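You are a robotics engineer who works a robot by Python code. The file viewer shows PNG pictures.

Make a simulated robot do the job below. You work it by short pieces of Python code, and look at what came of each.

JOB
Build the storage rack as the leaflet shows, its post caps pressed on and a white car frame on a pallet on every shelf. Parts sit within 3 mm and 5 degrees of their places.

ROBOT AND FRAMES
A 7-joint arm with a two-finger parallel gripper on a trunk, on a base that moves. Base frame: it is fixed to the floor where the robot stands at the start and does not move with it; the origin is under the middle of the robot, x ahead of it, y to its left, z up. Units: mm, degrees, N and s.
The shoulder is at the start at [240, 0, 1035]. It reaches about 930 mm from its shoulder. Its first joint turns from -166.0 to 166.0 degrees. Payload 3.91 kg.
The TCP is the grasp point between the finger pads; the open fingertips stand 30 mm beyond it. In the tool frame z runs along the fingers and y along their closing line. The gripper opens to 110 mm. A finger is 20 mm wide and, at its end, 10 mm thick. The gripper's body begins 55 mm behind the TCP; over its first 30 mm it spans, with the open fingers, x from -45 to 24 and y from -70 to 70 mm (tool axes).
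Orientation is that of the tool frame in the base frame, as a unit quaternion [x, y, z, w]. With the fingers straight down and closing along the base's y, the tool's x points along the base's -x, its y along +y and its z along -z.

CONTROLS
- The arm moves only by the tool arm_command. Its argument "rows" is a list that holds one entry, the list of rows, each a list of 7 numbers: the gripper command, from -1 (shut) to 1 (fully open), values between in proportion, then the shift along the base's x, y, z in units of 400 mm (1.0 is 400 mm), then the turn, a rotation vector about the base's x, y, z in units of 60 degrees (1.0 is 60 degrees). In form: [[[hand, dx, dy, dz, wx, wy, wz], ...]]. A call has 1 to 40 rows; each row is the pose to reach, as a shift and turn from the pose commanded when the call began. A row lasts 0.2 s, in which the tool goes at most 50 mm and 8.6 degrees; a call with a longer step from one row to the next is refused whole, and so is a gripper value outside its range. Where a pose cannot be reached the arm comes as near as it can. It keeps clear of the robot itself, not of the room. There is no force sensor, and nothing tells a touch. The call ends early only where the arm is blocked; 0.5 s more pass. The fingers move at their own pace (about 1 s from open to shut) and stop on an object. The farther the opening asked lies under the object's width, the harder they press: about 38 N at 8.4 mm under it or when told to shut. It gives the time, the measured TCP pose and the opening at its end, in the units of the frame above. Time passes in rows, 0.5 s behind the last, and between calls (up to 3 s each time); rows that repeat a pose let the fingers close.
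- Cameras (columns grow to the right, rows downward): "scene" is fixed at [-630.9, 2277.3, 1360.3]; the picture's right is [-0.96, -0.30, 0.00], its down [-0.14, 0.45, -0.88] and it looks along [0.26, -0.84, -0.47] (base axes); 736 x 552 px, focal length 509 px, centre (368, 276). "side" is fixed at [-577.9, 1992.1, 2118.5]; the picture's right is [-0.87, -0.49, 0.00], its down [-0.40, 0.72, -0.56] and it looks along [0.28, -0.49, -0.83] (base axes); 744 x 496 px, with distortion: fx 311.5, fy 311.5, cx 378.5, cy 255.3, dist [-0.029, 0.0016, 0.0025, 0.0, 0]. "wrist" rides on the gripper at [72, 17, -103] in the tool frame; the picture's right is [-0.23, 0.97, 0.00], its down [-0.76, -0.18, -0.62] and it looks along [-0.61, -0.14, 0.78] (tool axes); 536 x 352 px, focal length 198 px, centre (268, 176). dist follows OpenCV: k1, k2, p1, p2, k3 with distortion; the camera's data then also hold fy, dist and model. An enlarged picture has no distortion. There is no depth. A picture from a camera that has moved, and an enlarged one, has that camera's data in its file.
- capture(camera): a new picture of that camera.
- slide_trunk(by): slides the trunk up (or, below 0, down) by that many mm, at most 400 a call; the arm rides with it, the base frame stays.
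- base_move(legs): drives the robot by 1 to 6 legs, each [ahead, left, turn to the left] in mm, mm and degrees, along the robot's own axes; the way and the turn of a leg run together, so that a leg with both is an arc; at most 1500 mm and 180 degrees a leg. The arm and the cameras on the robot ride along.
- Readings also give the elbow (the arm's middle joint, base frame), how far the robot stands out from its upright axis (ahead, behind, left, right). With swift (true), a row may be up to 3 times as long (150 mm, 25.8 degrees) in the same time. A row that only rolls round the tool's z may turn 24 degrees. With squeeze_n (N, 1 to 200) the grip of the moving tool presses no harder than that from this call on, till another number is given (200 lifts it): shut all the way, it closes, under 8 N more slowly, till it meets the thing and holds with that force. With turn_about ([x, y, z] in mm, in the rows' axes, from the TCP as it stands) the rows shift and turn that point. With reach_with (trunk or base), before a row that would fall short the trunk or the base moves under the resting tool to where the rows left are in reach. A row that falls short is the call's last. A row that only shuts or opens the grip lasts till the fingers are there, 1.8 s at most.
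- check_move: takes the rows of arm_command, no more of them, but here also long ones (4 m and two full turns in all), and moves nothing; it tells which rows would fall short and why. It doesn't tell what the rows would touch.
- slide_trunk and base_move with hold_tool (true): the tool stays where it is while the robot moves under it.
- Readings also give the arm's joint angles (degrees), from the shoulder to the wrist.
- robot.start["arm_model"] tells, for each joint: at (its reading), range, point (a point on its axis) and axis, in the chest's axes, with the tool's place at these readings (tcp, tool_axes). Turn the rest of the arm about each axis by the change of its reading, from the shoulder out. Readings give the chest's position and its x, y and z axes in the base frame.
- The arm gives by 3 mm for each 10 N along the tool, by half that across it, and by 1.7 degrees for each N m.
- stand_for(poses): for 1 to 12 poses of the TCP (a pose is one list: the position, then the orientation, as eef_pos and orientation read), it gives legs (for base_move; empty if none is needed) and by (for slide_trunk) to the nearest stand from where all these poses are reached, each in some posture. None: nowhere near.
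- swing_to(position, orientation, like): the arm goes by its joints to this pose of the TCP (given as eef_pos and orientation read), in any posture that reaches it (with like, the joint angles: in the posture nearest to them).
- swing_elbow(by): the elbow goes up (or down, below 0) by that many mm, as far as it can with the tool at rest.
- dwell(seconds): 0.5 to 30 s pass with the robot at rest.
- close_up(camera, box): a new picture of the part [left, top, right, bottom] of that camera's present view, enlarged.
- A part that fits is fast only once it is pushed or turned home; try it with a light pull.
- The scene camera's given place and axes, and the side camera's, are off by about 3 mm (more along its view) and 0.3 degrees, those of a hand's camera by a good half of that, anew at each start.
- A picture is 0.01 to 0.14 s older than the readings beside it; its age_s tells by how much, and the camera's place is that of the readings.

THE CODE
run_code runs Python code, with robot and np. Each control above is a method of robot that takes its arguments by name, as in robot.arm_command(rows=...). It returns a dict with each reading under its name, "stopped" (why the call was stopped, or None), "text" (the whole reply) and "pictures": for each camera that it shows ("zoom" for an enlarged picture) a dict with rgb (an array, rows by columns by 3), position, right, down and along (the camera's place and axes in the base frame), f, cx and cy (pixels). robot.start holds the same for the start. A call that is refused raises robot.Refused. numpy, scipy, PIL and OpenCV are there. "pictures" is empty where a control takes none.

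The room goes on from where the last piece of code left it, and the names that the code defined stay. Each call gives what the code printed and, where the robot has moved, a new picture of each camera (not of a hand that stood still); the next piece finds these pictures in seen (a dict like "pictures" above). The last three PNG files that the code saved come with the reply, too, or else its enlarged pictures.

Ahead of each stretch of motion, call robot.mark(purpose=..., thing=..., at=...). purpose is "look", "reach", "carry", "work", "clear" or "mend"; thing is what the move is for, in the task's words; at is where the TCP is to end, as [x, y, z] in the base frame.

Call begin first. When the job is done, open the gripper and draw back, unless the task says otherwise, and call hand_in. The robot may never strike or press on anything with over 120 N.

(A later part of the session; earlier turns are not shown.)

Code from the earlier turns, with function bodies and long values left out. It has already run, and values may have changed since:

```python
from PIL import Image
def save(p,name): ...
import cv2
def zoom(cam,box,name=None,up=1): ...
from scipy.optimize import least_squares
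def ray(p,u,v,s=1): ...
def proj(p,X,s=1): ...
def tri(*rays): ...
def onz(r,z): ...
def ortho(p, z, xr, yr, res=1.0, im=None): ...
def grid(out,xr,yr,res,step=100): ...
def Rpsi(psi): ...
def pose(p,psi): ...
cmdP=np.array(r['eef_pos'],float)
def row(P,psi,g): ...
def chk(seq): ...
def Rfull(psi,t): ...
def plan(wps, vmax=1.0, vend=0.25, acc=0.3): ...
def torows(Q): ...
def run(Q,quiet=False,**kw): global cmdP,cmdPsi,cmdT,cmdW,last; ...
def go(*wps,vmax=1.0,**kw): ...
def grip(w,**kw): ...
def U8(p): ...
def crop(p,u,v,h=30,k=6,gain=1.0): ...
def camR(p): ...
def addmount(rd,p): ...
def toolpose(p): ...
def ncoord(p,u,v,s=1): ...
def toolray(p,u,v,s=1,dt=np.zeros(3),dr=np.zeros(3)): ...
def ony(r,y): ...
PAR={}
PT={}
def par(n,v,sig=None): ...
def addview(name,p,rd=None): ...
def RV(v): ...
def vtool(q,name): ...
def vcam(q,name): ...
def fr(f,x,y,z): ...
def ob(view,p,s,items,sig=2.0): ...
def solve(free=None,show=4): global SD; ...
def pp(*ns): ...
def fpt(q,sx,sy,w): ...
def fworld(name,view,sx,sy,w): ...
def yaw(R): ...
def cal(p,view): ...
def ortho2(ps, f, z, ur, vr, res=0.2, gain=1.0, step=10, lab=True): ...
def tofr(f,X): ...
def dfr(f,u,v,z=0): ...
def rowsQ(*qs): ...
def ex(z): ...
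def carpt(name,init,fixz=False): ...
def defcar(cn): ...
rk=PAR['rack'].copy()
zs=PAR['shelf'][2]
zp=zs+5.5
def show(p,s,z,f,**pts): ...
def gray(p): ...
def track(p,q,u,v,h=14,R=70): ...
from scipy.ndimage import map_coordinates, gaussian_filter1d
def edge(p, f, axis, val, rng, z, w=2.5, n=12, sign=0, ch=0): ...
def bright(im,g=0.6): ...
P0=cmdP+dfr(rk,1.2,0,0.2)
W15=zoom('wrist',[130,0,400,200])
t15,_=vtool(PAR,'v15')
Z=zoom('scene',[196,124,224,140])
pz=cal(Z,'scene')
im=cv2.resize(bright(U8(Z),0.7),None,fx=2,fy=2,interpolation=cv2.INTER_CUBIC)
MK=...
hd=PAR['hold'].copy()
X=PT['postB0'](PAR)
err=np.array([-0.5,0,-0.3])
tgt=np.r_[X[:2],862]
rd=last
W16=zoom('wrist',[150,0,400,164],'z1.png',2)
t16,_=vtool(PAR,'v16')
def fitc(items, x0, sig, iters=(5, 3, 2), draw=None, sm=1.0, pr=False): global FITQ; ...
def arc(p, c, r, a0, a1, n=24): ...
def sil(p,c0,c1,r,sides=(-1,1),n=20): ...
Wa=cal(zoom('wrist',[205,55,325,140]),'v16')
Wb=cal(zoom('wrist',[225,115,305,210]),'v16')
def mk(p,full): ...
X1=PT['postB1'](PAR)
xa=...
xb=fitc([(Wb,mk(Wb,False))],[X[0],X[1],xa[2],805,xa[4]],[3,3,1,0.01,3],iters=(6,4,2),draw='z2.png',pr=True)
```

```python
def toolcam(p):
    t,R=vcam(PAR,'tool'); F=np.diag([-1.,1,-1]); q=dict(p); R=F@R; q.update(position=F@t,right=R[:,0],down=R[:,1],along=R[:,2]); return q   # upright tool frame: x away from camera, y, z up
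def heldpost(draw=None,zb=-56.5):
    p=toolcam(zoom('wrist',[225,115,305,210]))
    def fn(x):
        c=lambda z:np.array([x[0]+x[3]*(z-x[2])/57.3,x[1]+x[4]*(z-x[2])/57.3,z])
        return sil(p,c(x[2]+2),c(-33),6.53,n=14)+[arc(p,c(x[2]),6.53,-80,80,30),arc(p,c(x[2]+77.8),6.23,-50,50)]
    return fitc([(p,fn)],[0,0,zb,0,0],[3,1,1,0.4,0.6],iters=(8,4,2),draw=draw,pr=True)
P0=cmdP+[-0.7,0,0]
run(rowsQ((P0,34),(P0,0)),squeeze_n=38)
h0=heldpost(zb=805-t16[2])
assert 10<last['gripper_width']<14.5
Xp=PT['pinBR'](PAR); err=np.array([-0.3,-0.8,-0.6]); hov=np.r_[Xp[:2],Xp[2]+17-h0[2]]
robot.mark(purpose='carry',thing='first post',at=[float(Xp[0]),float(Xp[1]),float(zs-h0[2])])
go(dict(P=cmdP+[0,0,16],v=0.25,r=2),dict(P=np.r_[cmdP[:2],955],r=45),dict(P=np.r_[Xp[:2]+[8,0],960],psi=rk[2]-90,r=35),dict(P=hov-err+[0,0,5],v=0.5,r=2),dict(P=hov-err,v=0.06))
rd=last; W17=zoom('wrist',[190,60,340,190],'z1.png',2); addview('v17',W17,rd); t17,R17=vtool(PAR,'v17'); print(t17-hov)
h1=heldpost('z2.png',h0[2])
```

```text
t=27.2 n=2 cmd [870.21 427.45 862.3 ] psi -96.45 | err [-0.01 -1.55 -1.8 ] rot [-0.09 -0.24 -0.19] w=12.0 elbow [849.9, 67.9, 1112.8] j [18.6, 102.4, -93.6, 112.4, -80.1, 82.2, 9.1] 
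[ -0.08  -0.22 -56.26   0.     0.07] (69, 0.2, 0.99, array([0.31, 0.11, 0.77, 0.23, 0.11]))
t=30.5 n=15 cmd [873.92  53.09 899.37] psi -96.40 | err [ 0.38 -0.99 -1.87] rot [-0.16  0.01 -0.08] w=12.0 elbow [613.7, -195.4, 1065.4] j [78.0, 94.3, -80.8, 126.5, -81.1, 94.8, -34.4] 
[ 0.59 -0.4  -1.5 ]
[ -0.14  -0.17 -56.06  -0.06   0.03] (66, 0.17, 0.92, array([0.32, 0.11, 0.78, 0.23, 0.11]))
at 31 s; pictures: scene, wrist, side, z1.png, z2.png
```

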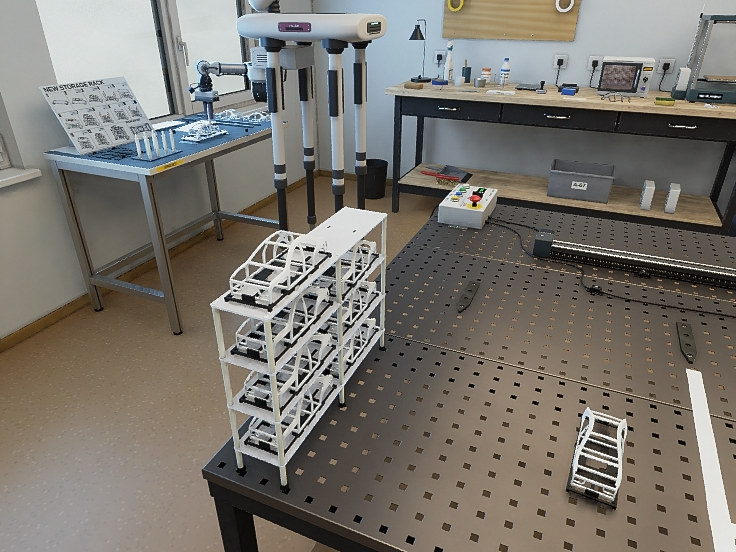

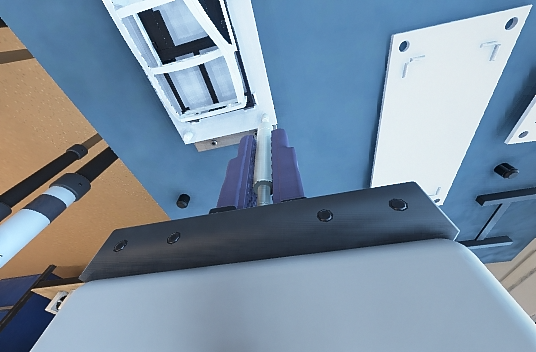

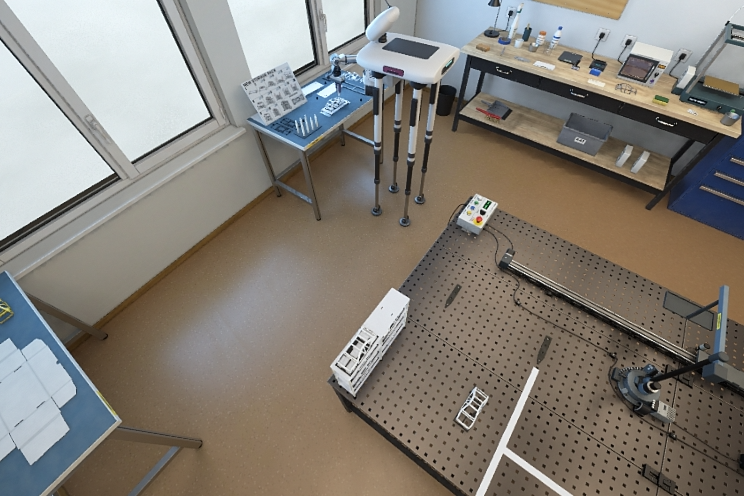

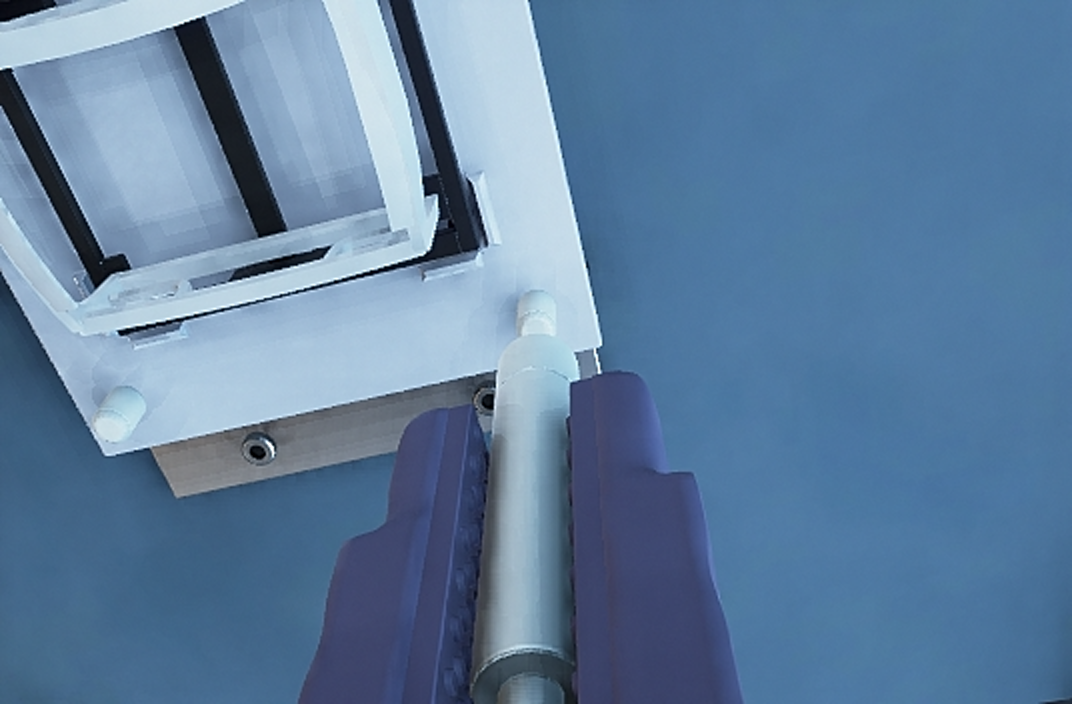

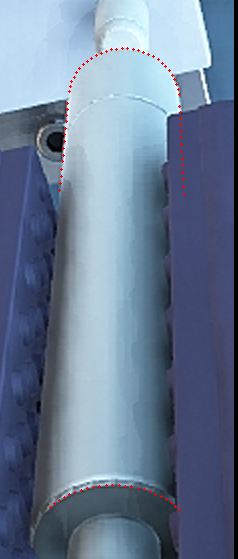

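```python
def seg(f,a,b,z,n=20): return np.array([fr(f,a[0]+(b[0]-a[0])*k,a[1]+(b[1]-a[1])*k,z) for k in np.linspace(0,1,n)])
def fitshelf(p,segs,z0,pins=(),draw=None,ph=10.2):
    def fn(x):
        f=np.r_[fr(rk,x[0],x[1],0)[:2],rk[2]+x[2]]; z=z0+x[3]; L=[seg(f,a,b,z) for a,b in segs]
        for u,v,full in pins:
            c=fr(f,u,v,z); L+=[arc(p,c,3.5,-70,70,12)]+sil(p,c+[0,0,1],c+[0,0,6],3.5,n=5)
            if full: L+=[arc(p,c+[0,0,ph],2.54,110,250,10)]
        return L
    return fitc([(p,fn)],[0,0,0,0],[3,3,0.3,3],iters=(7,4,2),draw=draw,pr=True)
p=cal(W17,'v17')
xs=fitshelf(p,[((50,-50),(50,-103)),((-48,-107.1),(22,-107.1)),((-50,-75),(-50,-100))],zs,draw='z1.png')
xs2=fitshelf(p,[((50,-50),(50,-103)),((-48,-107.1),(22,-107.1)),((-50,-75),(-50,-100))],zs,[(40,-97,0),(-40,-97,1)],draw='z2.png')
def postworld(t,R,h): return t+R@np.diag([-1.,1,-1])@h[:3]
B=postworld(t17,R17,h1); print(tofr(rk,B)-[40,-97,zs])
pp_=cal(zoom('wrist',[245,105,285,135]),'v17')
xp=fitc([(pp_,lambda x:[arc(pp_,fr(rk,40+x[0],-97+x[1],zs+xs[3]),x[2],-80,80,20)]+sil(pp_,fr(rk,40+x[0],-97+x[1],zs+xs[3]+1),fr(rk,40+x[0],-97+x[1],zs+xs[3]+7),x[2],n=8))],[xs[0],xs[1],3.5],[2,2,0.3],iters=(9,5,3),draw='z3.png',pr=True,sm=2)
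```

```text
[0.18 0.09 0.07 0.14] (59, 0.13, 1.0, array([0.25, 0.16, 0.17, 0.25]))
[ 0.26 -0.06 -0.01  0.09] (106, 0.26, 0.92, array([0.18, 0.13, 0.12, 0.23]))
[ 0.48 -0.36 25.9 ]
[-0.02 -0.47  3.49] (36, 0.21, 0.94, array([0.02, 0.05, 0.02]))
at 31 s; pictures: z1.png, z2.png, z3.png
```

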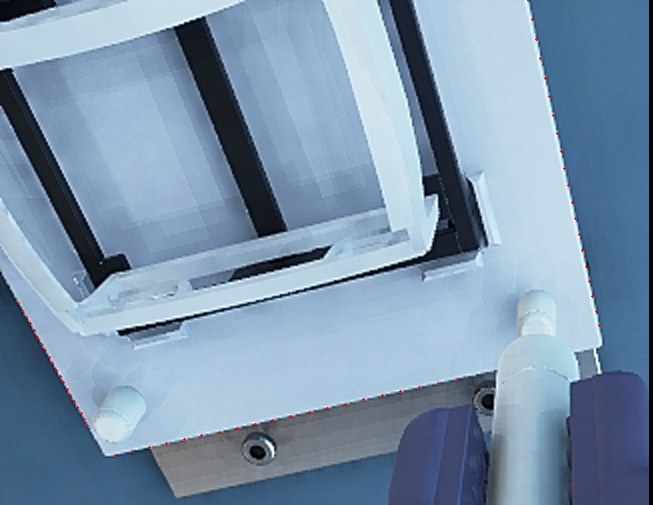

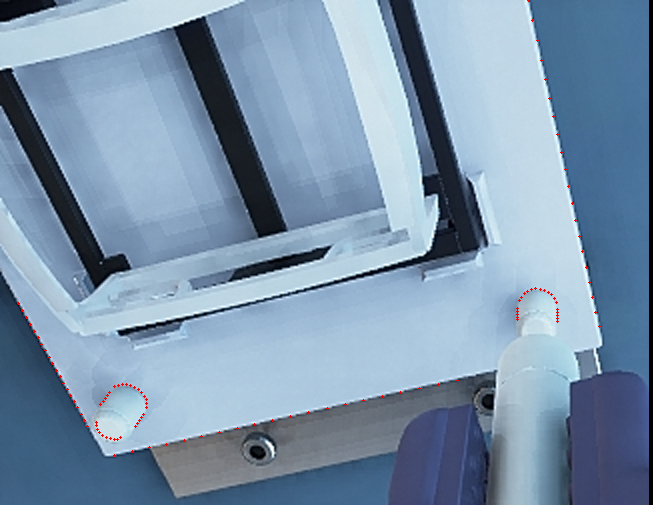

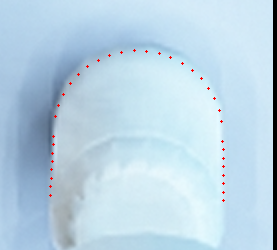

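```python
P0=cmdP+dfr(rk,-0.4,0.15); zfin=zs-h1[2]
go(dict(P=P0+[0,0,-13],v=0.25,r=2),dict(P=np.r_[P0[:2],zfin+5+0.8],v=0.08))
rd=last; W18=zoom('wrist',[190,60,340,190]); addview('v18',W18,rd); t18,R18=vtool(PAR,'v18')
h2=heldpost(None,h1[2]); SEGBR=[((50,-50),(50,-100)),((-48,-107.1),(15,-107.1)),((-50,-75),(-50,-100))]
xs=fitshelf(cal(W18,'v18'),SEGBR,zs,draw='z1.png'); print(tofr(rk,postworld(t18,R18,h2))-[40+xs[0],-97+xs[1],zs+xs[3]])
def scz(X,w=24,name=None,up=1,cam='scene'):
    base=seen[cam] if cam=='scene' else None
    u,v=proj(cal(robot.start['pictures'][cam],cam),X); p=zoom(cam,[float(u-w/2),float(v-w*0.375),float(u+w/2),float(v+w*0.375)],name,up); return cal(p,cam)
Z18=scz(Xp+[0,0,10],24,'z2.png')
```

```text
t=31.6 n=4 cmd [873.54  53.29 877.17] psi -96.40 | err [-0.84 -1.49 -0.47] rot [-0.33 -0.14 -0.24] w=12.0 elbow [611.6, -195.1, 1056.4] j [78.1, 93.1, -83.6, 127.3, -84.0, 93.4, -34.1] 
[ -0.05  -0.14 -56.12  -0.09   0.03] (65, 0.21, 0.92, array([0.32, 0.11, 0.76, 0.23, 0.1 ]))
[ 0.2  -0.3  -0.    1.63] (50, 0.2, 1.0, array([0.23, 0.19, 0.17, 0.26]))
[-0.57 -0.74  4.32]
at 32 s; pictures: scene, wrist, side, z1.png, z2.png
```

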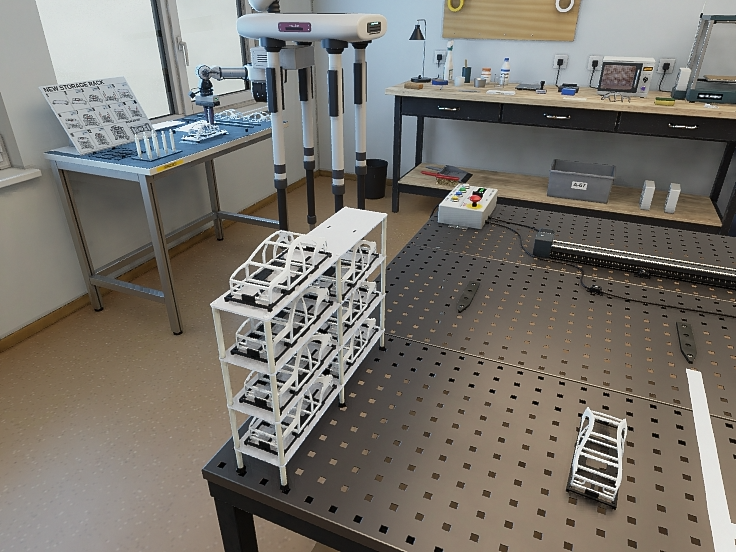

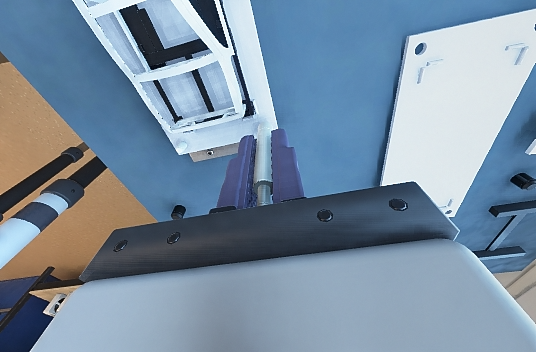

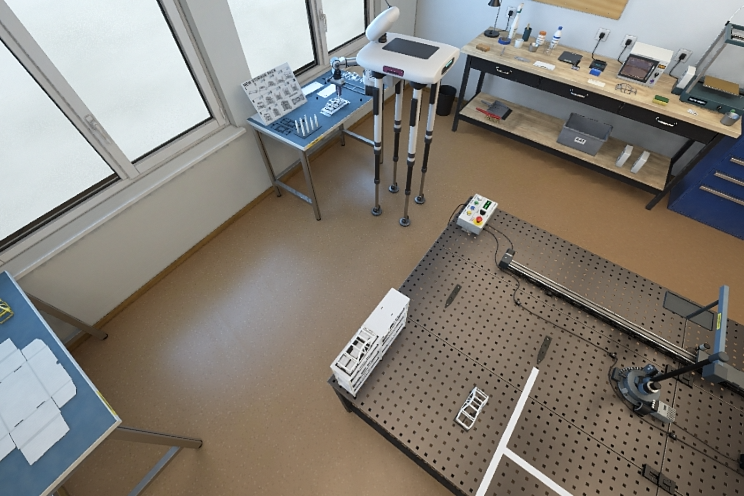

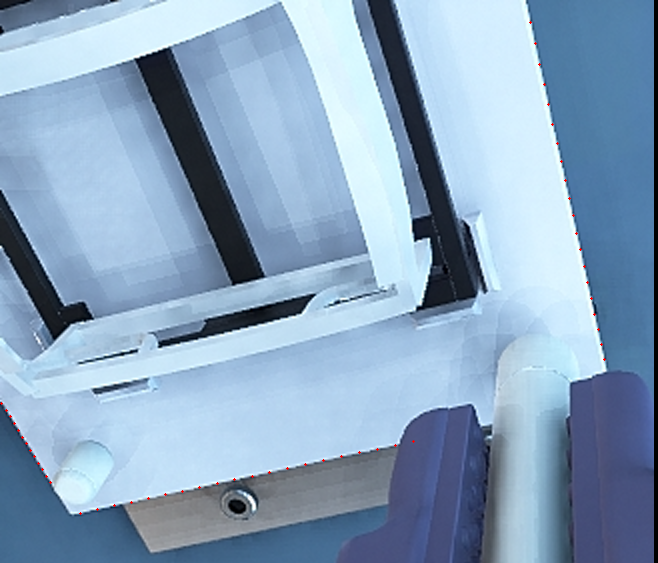

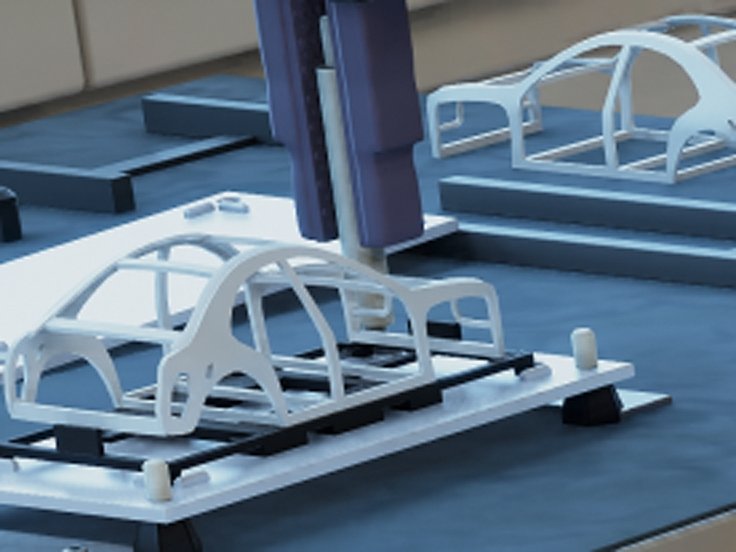

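```python
def postgap(segs,uv,z0,h,draw=None):
    W=zoom('wrist',[170,50,350,190]); addview('tmp',W,last); t,R=vtool(PAR,'tmp'); h=heldpost(None,h[2]); xs=fitshelf(cal(W,'tmp'),segs,z0,draw=draw)
    d=tofr(rk,postworld(t,R,h))-[uv[0]+xs[0],uv[1]+xs[1],z0+xs[3]]; print('   post - seat',d); return d,h
robot.mark(purpose='work',thing='first post',at=[float(Xp[0]),float(Xp[1]),float(zfin)])
seat=cmdP+dfr(rk,0.4,0.5,-4.3)
go(dict(P=seat+[0,0,-5.5],v=0.08))
SEGBR=[((50,-50),(50,-97)),((-42,-107.1),(12,-107.1)),((-50,-85),(-50,-102))]
d,h=postgap(SEGBR,(40,-97),zs,h2); Z19=scz(Xp+[0,0,10],24)
go(dict(P=seat+[0,0,1.8],v=0.08))
d,h=postgap(SEGBR,(40,-97),zs,h,'z1.png'); Z20=scz(Xp+[0,0,10],24)
print(track(Z19,Z20,385,150,R=20),track(Z18,Z19,385,140,R=30),proj(Z20,Xp)-proj(Z20,Xp+[0,0,1]))
```

```text
t=32.7 n=3 cmd [873.99  53.74 867.37] psi -96.40 | err [-1.49 -1.04  3.93] rot [-0.33 -0.14 -0.08] w=12.0 elbow [613.1, -195.6, 1049.7] j [78.0, 92.2, -83.8, 127.4, -84.9, 93.8, -34.0] 
[ -0.12  -0.1  -56.21   0.02   0.  ] (61, 0.18, 0.93, array([0.3 , 0.1 , 0.73, 0.22, 0.1 ]))
[-0.39  0.05 -0.01  0.85] (60, 0.16, 1.0, array([0.23, 0.18, 0.18, 0.23]))
   post - seat [-0.5  -0.56 -1.06]
t=33.3 n=2 cmd [873.99  53.74 874.67] psi -96.40 | err [-0.59 -0.94 -2.47] rot [-0.25 -0.07 -0.24] w=12.0 elbow [609.6, -196.7, 1052.2] j [78.0, 92.3, -83.6, 127.4, -84.6, 93.9, -34.0] 
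[ -0.05  -0.11 -56.25  -0.01   0.  ] (56, 0.2, 0.93, array([0.3 , 0.1 , 0.72, 0.23, 0.1 ]))
[ 0.22  0.93 -0.02  0.3 ] (60, 0.12, 1.0, array([0.23, 0.18, 0.18, 0.23]))
   post - seat [-0.56 -0.69  0.27]
(array([-0.81, -2.29]), 0.9915249943733215) (array([ 4.17, 20.82]), 0.9834992289543152) [0.46 3.3 ]
at 33 s; pictures: scene, wrist, side, z1.png
```

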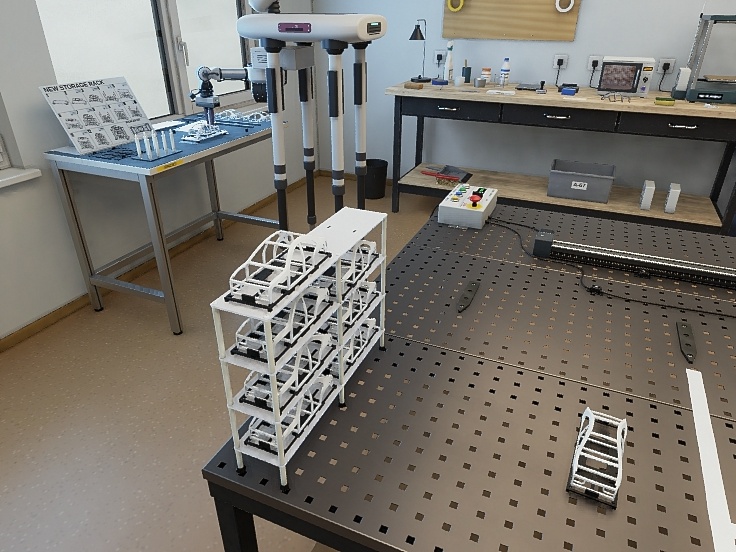

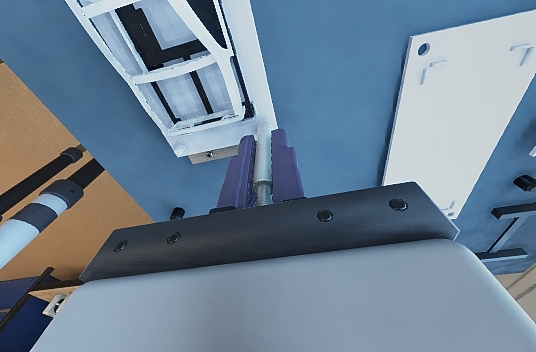

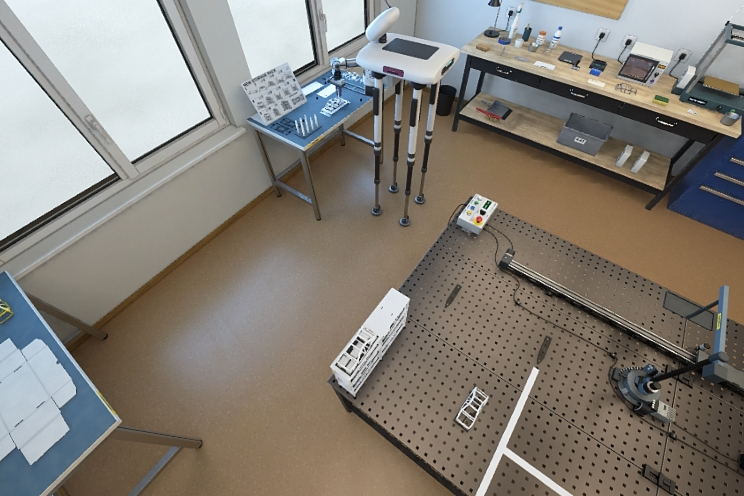

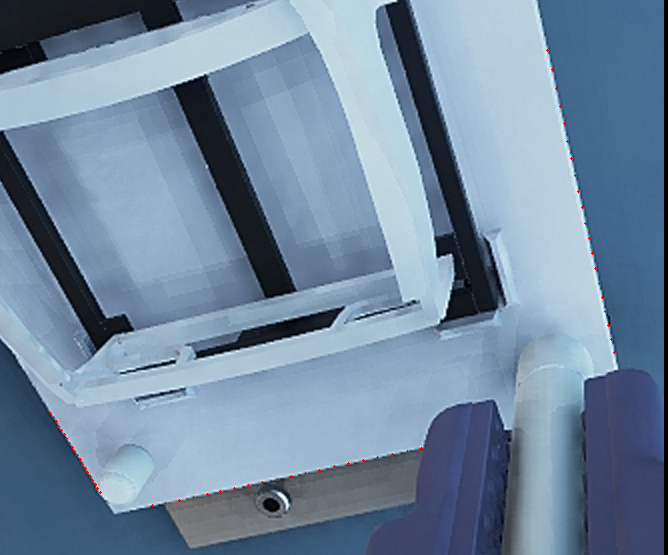

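```python
last=robot.dwell(seconds=0.5); print(last['eef_pos'])
d,h=postgap(SEGBR,(40,-97),zs,h); Z21=scz(Xp+[0,0,10],24)
print(track(Z19,Z21,385,150,R=20))
```

```text
[873.4, 52.8, 872.3]
[  0.02  -0.13 -56.19  -0.1    0.02] (62, 0.2, 0.94, array([0.32, 0.11, 0.76, 0.24, 0.1 ]))
[ 0.29  0.8  -0.01  0.01] (60, 0.16, 1.0, array([0.23, 0.18, 0.18, 0.23]))
   post - seat [-0.55 -0.71  0.71]
(array([ -3.08, -19.15]), 0.9914792776107788)
at 34 s; pictures: scene, wrist, side, 141_zoom.png, 142_zoom.png, 143_zoom.png
```

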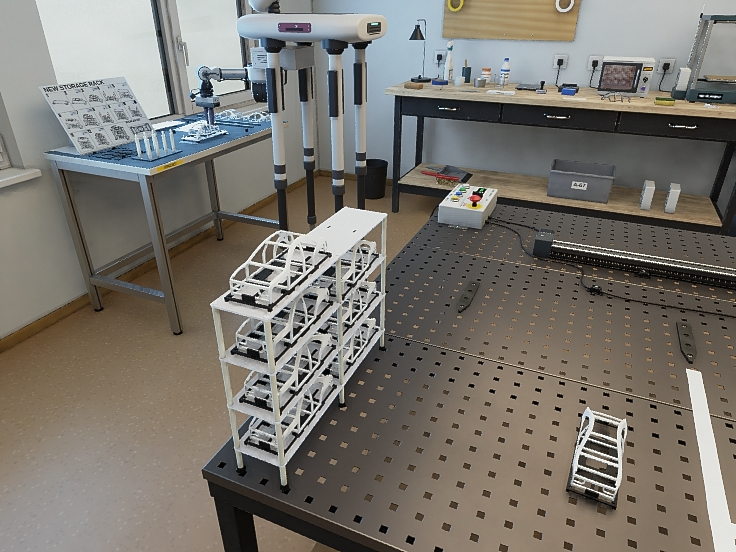

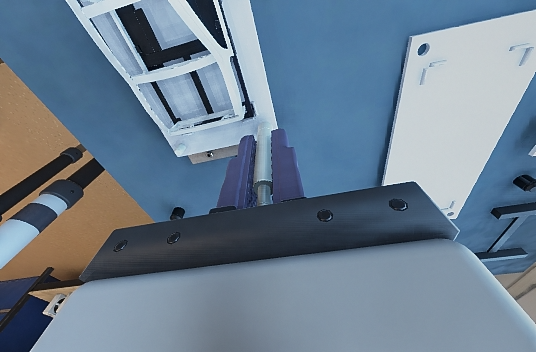

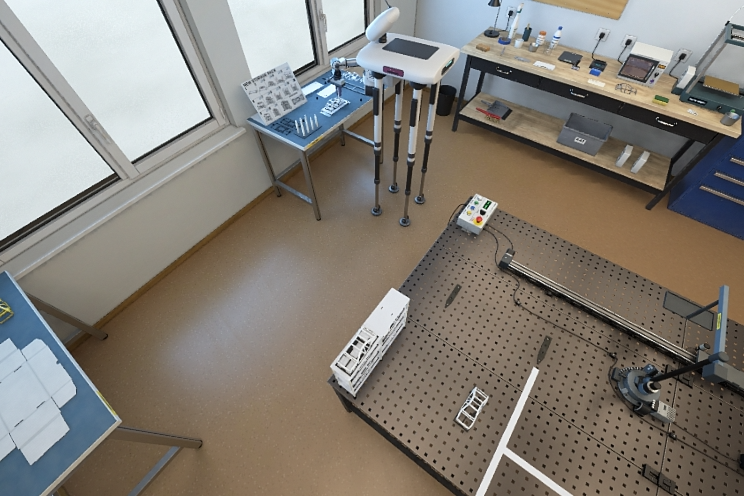

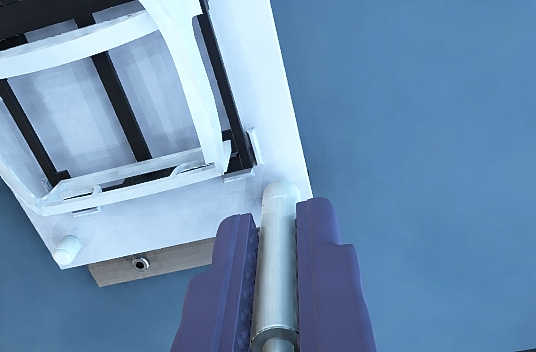

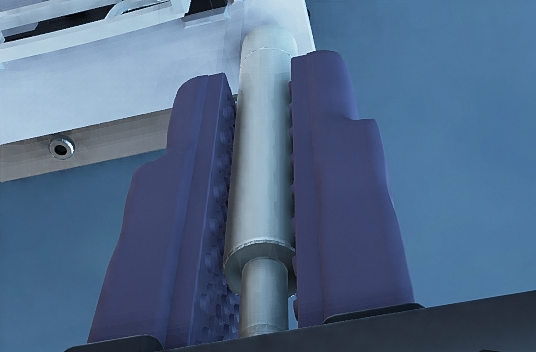

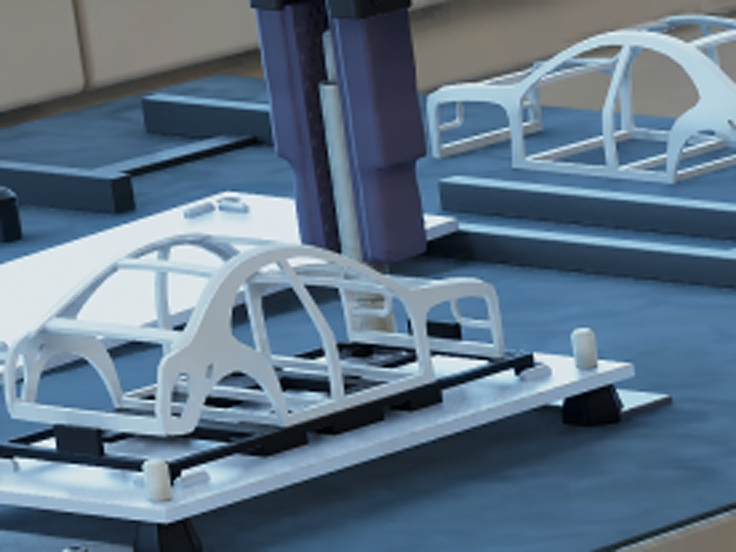

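```python
seat=np.r_[cmdP[:2],872.3]
go(dict(P=seat+[0,0,-11.5],v=0.1))
d,h=postgap(SEGBR,(40,-97),zs,h); Z22=scz(Xp+[0,0,10],24)
run(rowsQ((seat+[0,0,-6],0),(seat+[0,0,0],0),(seat+[0,0,2.5],0),(seat+[0,0,2.5],0),(seat+[0,0,2.5],0)))
d,h=postgap(SEGBR,(40,-97),zs,h); Z23=scz(Xp+[0,0,10],24)
for Z in(Z18,Z20,Z21,Z22,Z23): print(track(Z19,Z,329,86,h=12,R=25)[0],track(Z19,Z,400,168,h=22,R=25)[0])
Image.fromarray(cv2.resize(np.hstack([U8(Z)[0:360,260:440] for Z in(Z19,Z21,Z22,Z23)]),None,fx=1.5,fy=1.5,interpolation=cv2.INTER_CUBIC)).save('z1.png')
```

```text
t=34.7 n=3 cmd [873.99  53.74 860.8 ] psi -96.40 | err [-2.59 -2.64  9.7 ] rot [-0.35 -0.47 -0.08] w=12.0 elbow [611.6, -197.3, 1050.3] j [78.1, 92.1, -84.1, 127.4, -85.2, 93.5, -34.1] 
[ -0.14  -0.12 -56.19   0.02   0.  ] (59, 0.21, 0.9, array([0.3 , 0.11, 0.72, 0.22, 0.1 ]))
[-0.41  0.12  0.04  0.55] (60, 0.15, 1.0, array([0.23, 0.18, 0.18, 0.23]))
   post - seat [-0.4  -0.5  -0.95]
t=35.7 n=5 cmd [873.99  53.74 874.8 ] psi -96.40 | err [-0.69 -0.64  0.3 ] rot [-0.09 -0.08 -0.08] w=12.0 elbow [608.6, -196.8, 1053.6] j [78.1, 92.5, -83.3, 127.2, -84.0, 93.9, -34.3] 
[ -0.02  -0.14 -56.19  -0.06   0.02] (66, 0.19, 0.92, array([0.31, 0.11, 0.74, 0.22, 0.1 ]))
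[0.4  0.58 0.04 0.35] (60, 0.13, 1.0, array([0.24, 0.18, 0.18, 0.23]))
   post - seat [-0.48 -0.67  3.2 ]
[ -3.25 -21.21] [ -3.48 -21.48]
[-0.66 -3.59] [-0.6  -3.93]
[-0.73 -5.41] [-0.8  -5.71]
[0.86 0.14] [0.73 0.03]
[ -1.9  -14.05] [ -1.82 -14.47]
at 36 s; pictures: scene, wrist, side, z1.png
```

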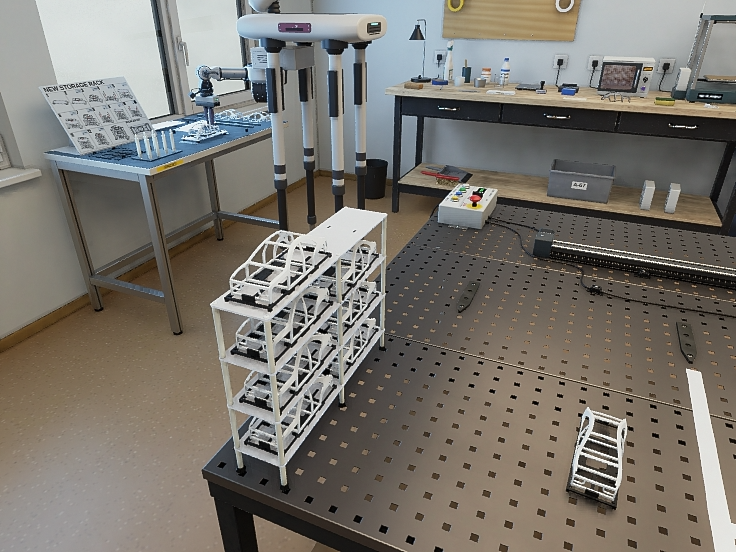

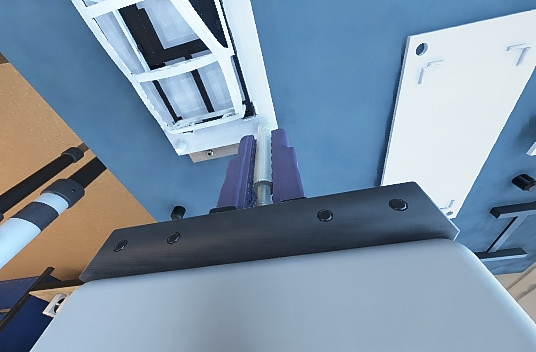

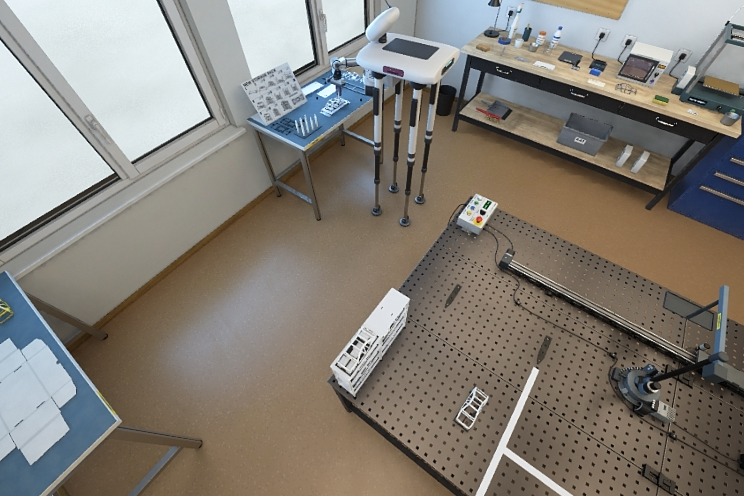

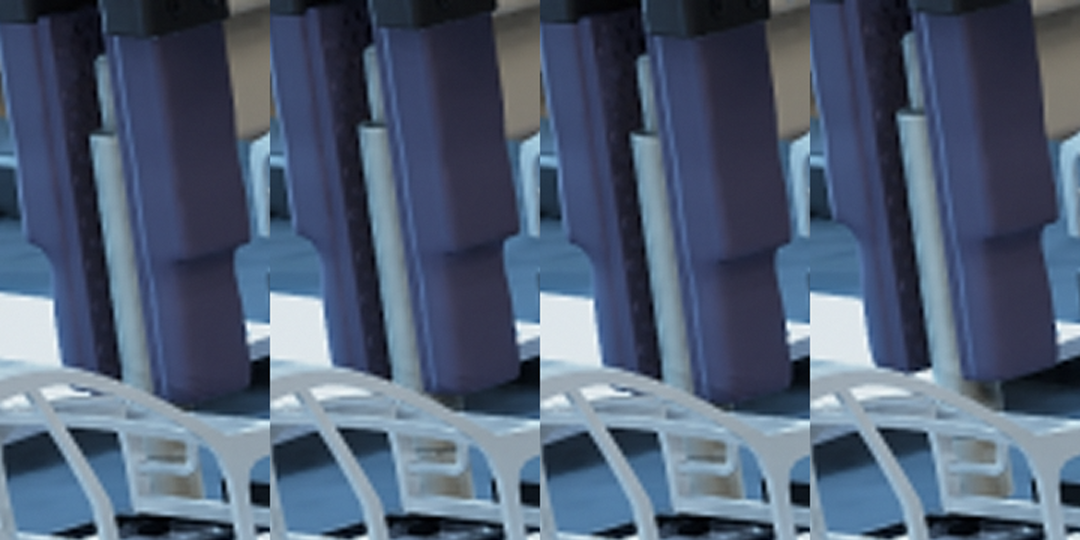

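```python
def pickpost(name,label,zgrip=862,via=None,ztravel=965):
    global tg
    X=PT[name](PAR)+np.r_[HOFF,0]; tgt=np.r_[X[:2],zgrip]; err=np.array([0.3,-0.5,-0.6])
    robot.mark(purpose='reach',thing=label,at=list(map(float,tgt)))
    go(dict(P=np.r_[cmdP[:2],max(ztravel,cmdP[2]+85)],r=18,v=0.8),*(via or []),dict(P=np.r_[X[:2],ztravel],w=32,psi=hd[2]-90,r=25),dict(P=tgt-err+[0,0,8],v=0.55,r=3),dict(P=tgt-err,v=0.1))
    W=zoom('wrist',[225,115,305,210]); addview('tmp',W,last); t,R=vtool(PAR,'tmp'); p=cal(W,'tmp')
    def fn(x):
        c=lambda z:np.array([x[0],x[1],z]); return sil(p,c(x[2]+3),c(x[2]+70),6.53)+[arc(p,c(x[2]),6.53,-75,75),arc(p,c(x[2]+77.8),6.23,-60,60)]
    x=fitc([(p,fn)],[X[0],X[1],805],[3,3,1],iters=(10,5,2),draw='z1.png',pr=True); off=tofr([0,0,hd[2]],x-t); print('   post - tcp (u,v,z)',off); return off
HOFF=np.array([0.3,-0.5])
go(dict(P=seat+[0,0,-3.5],v=0.08))
robot.mark(purpose='clear',thing='first post',at=[float(cmdP[0]),float(cmdP[1]),965])
run(rowsQ((seat+[0,0,-2.5],0),(seat+[0,0,-2.5],28)))
Z24=scz(Xp+[0,0,10],24); print(track(Z19,Z24,329,86,h=12,R=25)[0])
off=pickpost('postF0','second post')
Z25=scz(Xp+[0,0,40],36,'z2.png')
```

```text
t=36.3 n=2 cmd [873.99  53.74 868.8 ] psi -96.40 | err [ 0.21 -1.24  1.4 ] rot [-0.34 -0.31 -0.24] w=12.0 elbow [611.6, -195.1, 1054.2] j [78.1, 92.3, -83.9, 127.4, -84.8, 93.5, -34.0] 
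t=37.3 n=2 cmd [873.99  53.74 869.8 ] psi -96.40 | err [-0.89 -0.24  0.7 ] rot [ 0.15 -0.17  0.24] w=27.9 elbow [610.4, -198.5, 1049.9] j [78.1, 92.1, -83.9, 127.4, -84.6, 93.4, -34.6] 
[-1.21 -0.99]
t=41.1 n=17 cmd [816.11 433.59 862.6 ] psi -96.45 | err [-1.31  1.01  0.  ] rot [-0.07  0.25 -0.19] w=32.0 elbow [852.0, 77.8, 1122.2] j [17.2, 104.1, -93.2, 119.7, -79.0, 80.2, 17.6] 
[816.09 432.99 804.99] (83, 0.17, 1.0, array([0.06, 0.14, 0.21]))
   post - tcp (u,v,z) [  1.08  -1.7  -57.84]
at 41 s; pictures: scene, wrist, side, z1.png, z2.png
```

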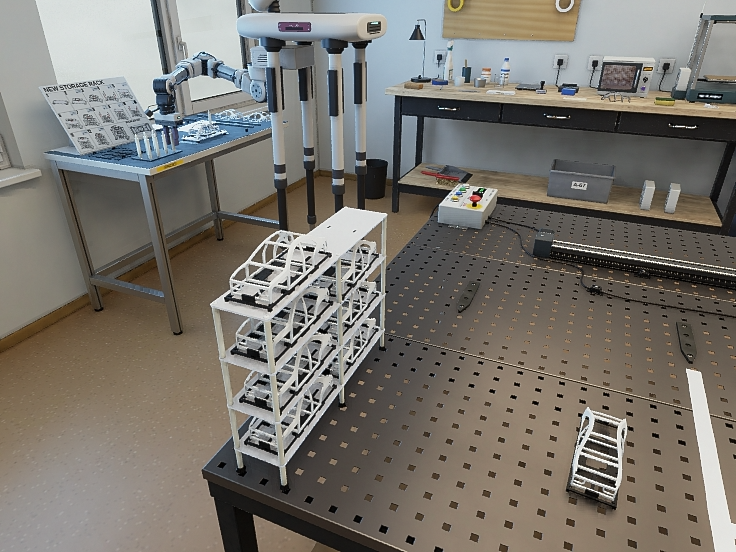

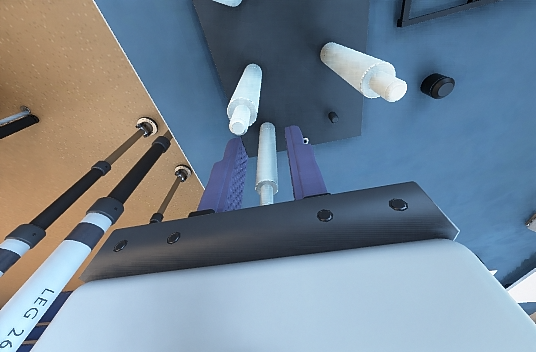

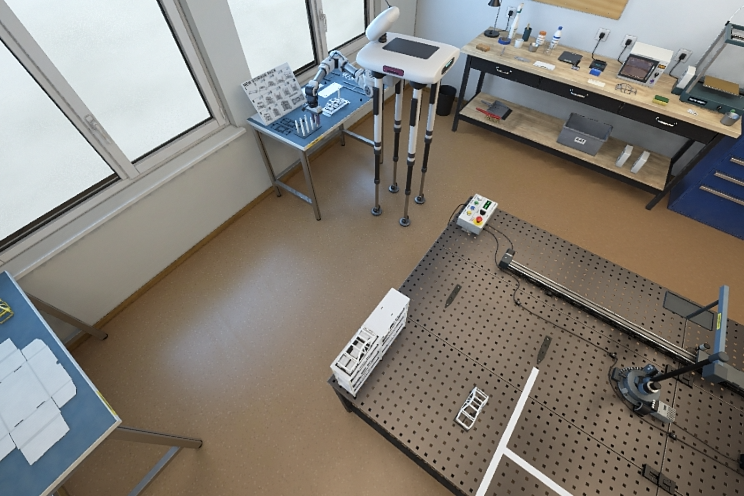

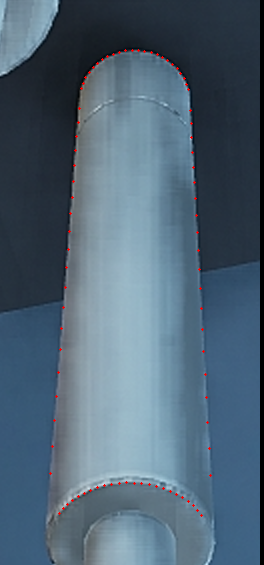

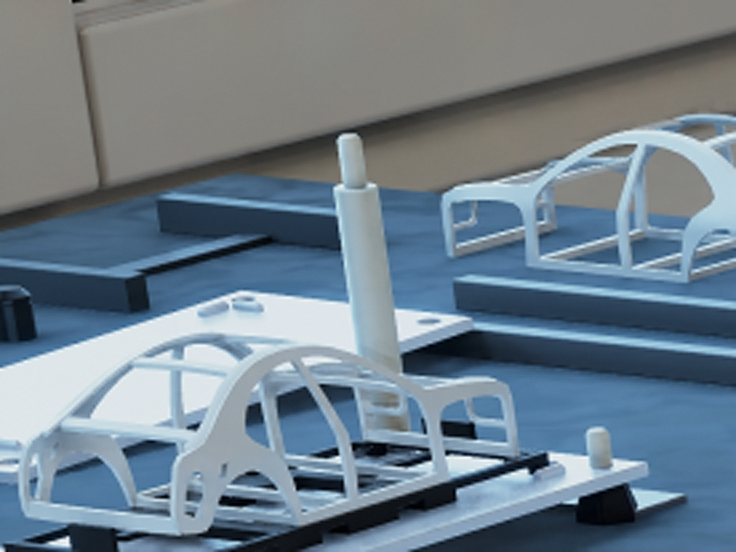

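```python
def carrypost(off,uv,z0,label,zlift=955,hover=16):
    global h,Xp
    P0=cmdP+dfr(hd,off[0]*0.9,off[1]*0.7)
    run(rowsQ((P0,32),(P0,0)),squeeze_n=38)
    assert 10<last['gripper_width']<14.5
    h=heldpost(zb=off[2])
    Xp=fr(rk,uv[0],uv[1],z0+10.2); err=np.array([0,-0.8,-1.2]); hov=Xp+dfr(rk,-h[1],h[0],hover-h[2])-err
    robot.mark(purpose='carry',thing=label,at=[float(Xp[0]),float(Xp[1]),float(z0-h[2])])
    zl=max(zlift,hov[2]+25)
    go(dict(P=cmdP+[0,0,12],v=0.25,r=2),dict(P=np.r_[cmdP[:2],zl],r=35),dict(P=np.r_[hov[:2],zl],psi=rk[2]-90,r=25),dict(P=hov+[0,0,5],v=0.5,r=2),dict(P=hov,v=0.06))
    h=heldpost(None,h[2])
def fitpin(p,uv,z,dz,draw=None):
    return fitc([(p,lambda x:[arc(p,fr(rk,uv[0]+x[0],uv[1]+x[1],z),3.5,-80,80,20)]+sil(p,fr(rk,uv[0]+x[0],uv[1]+x[1],z+1),fr(rk,uv[0]+x[0],uv[1]+x[1],z+7),3.5,n=8))],dz,[2,2],iters=(9,5,3),draw=draw,pr=True,sm=2)
carrypost(off,(-40,-97),zs,'second post')
W=zoom('wrist',[215,60,385,172],'z1.png',2); addview('tmp',W,last); t,R=vtool(PAR,'tmp')
xs=fitshelf(cal(W,'tmp'),[((-50,-45),(-50,-98)),((-20,-107.1),(45,-107.1)),((50,-50),(50,-90))],zs,draw='z2.png')
xp=fitpin(cal(zoom('wrist',[245,105,285,135]),'tmp'),(-40,-97),zs+xs[3],xs[:2],'z3.png')
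B=tofr(rk,postworld(t,R,h))-[-40,-97,zs+xs[3]]; print(B,B[:2]-xp,B[:2]-xs[:2])
```

```text
t=42.0 n=2 cmd [816.95 432.3  862.6 ] psi -96.45 | err [-0.75  0.1  -0.8 ] rot [ 0.09  0.24 -0.19] w=11.8 elbow [846.2, 76.0, 1121.7] j [17.5, 104.1, -93.2, 119.7, -79.0, 80.2, 17.2] 
[ -0.37  -0.09 -57.35  -0.23   0.04] (70, 0.16, 0.94, array([0.47, 0.15, 1.18, 0.34, 0.14]))
t=45.3 n=15 cmd [794.15  61.67 900.06] psi -96.40 | err [-0.85 -1.07 -0.16] rot [0.   0.   0.08] w=11.8 elbow [554.3, -209.1, 1067.1] j [87.2, 93.1, -77.5, 140.6, -78.3, 95.5, -29.8] 
[ -0.33  -0.18 -57.34  -0.24   0.08] (66, 0.15, 0.94, array([0.33, 0.11, 0.82, 0.24, 0.12]))
[-0.01  0.1  -0.    0.31] (47, 0.2, 1.0, array([0.23, 0.14, 0.17, 0.23]))
[-0.25 -0.58] (36, 0.38, 0.75, array([0.03, 0.06]))
[-0.81 -0.77 26.46] [-0.55 -0.19] [-0.8  -0.87]
at 45 s; pictures: scene, wrist, side, z1.png, z2.png, z3.png
```

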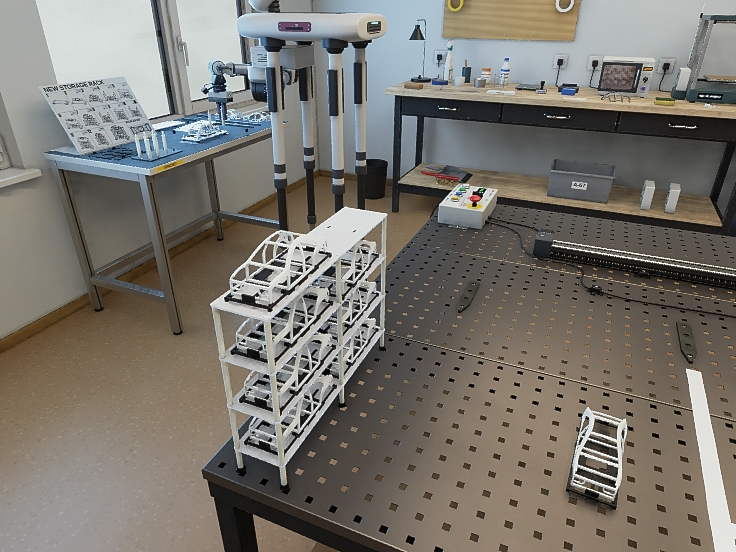

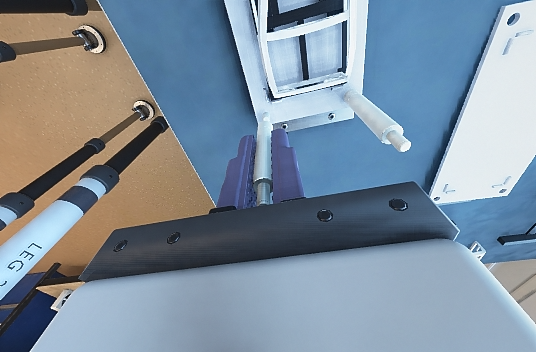

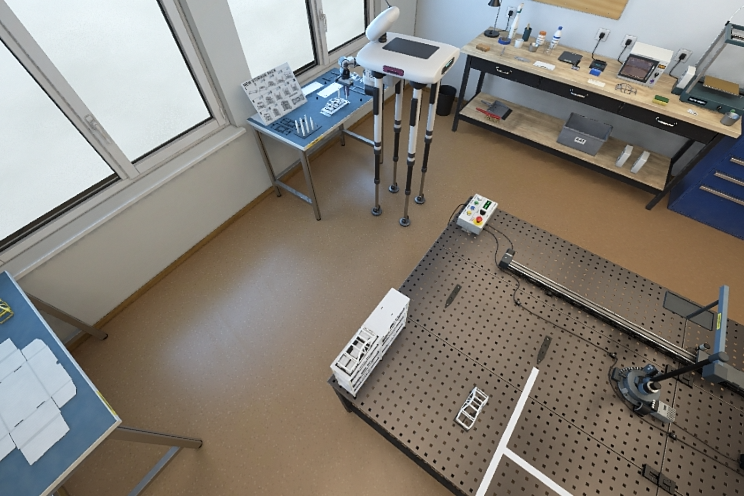

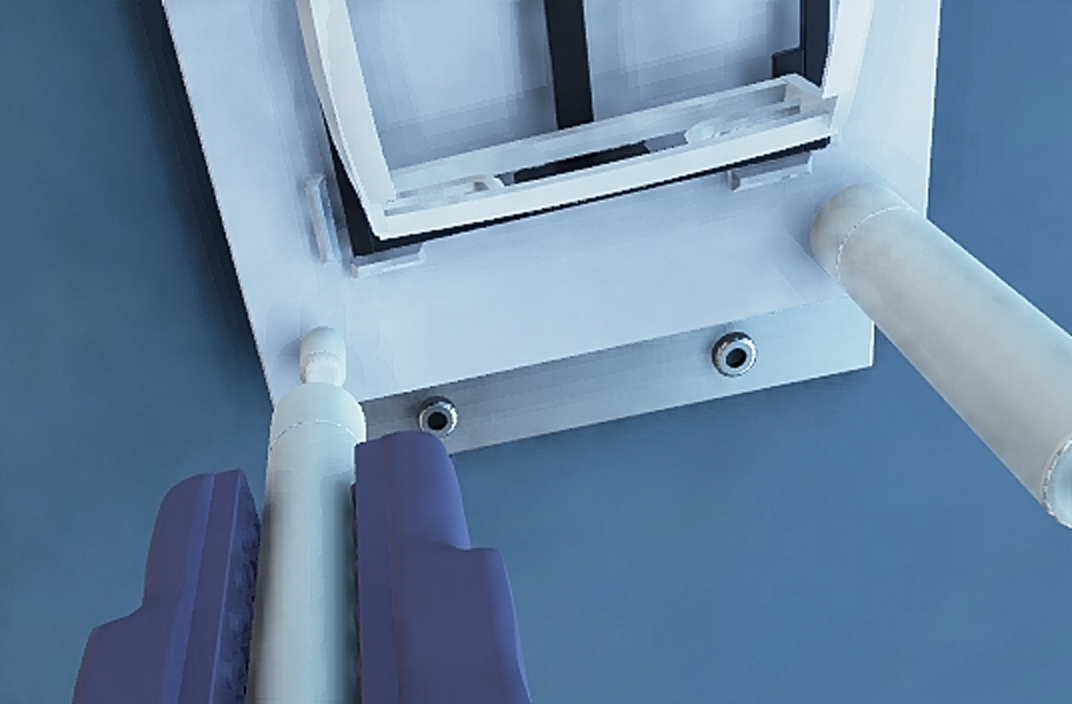

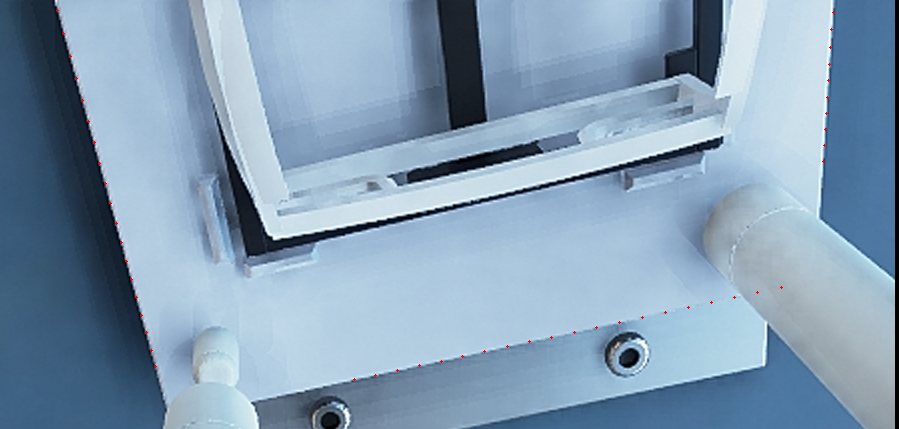

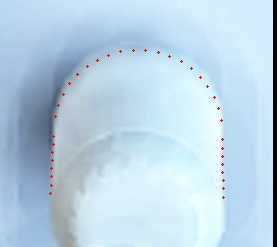

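```python
P0=cmdP+dfr(rk,0.45,0.2)
go(dict(P=P0+[0,0,-12],v=0.25,r=2),dict(P=P0+[0,0,-28.5],v=0.1))
SEGFR=[((-50,-45),(-50,-92)),((-20,-107.1),(35,-107.1)),((50,-50),(50,-90))]
def postgap(segs,uv,z0,h,box,draw=None):
    W=zoom('wrist',box); addview('tmp',W,last); t,R=vtool(PAR,'tmp'); h=heldpost(None,h[2]); xs=fitshelf(cal(W,'tmp'),segs,z0,draw=draw)
    d=tofr(rk,postworld(t,R,h))-[uv[0]+xs[0],uv[1]+xs[1],z0+xs[3]]; print('   post - seat',d); return d,h
d,h=postgap(SEGFR,(-40,-97),zs,h,[215,55,395,173],'z1.png')
Z=scz(Xp+[0,0,10],24,'z2.png')
```

```text
t=46.6 n=5 cmd [794.62  61.82 871.56] psi -96.40 | err [-0.32 -1.22  0.34] rot [ 0.15 -0.17  0.08] w=11.8 elbow [559.2, -207.2, 1048.7] j [87.3, 91.5, -82.3, 141.3, -83.1, 93.7, -29.8] 
[ -0.31  -0.19 -57.48  -0.17   0.05] (63, 0.19, 0.94, array([0.33, 0.11, 0.82, 0.24, 0.11]))
[0.42 0.29 0.   0.57] (54, 0.13, 0.98, array([0.19, 0.12, 0.16, 0.16]))
   post - seat [-0.05 -0.55 -1.11]
at 47 s; pictures: scene, wrist, side, z1.png, z2.png
```

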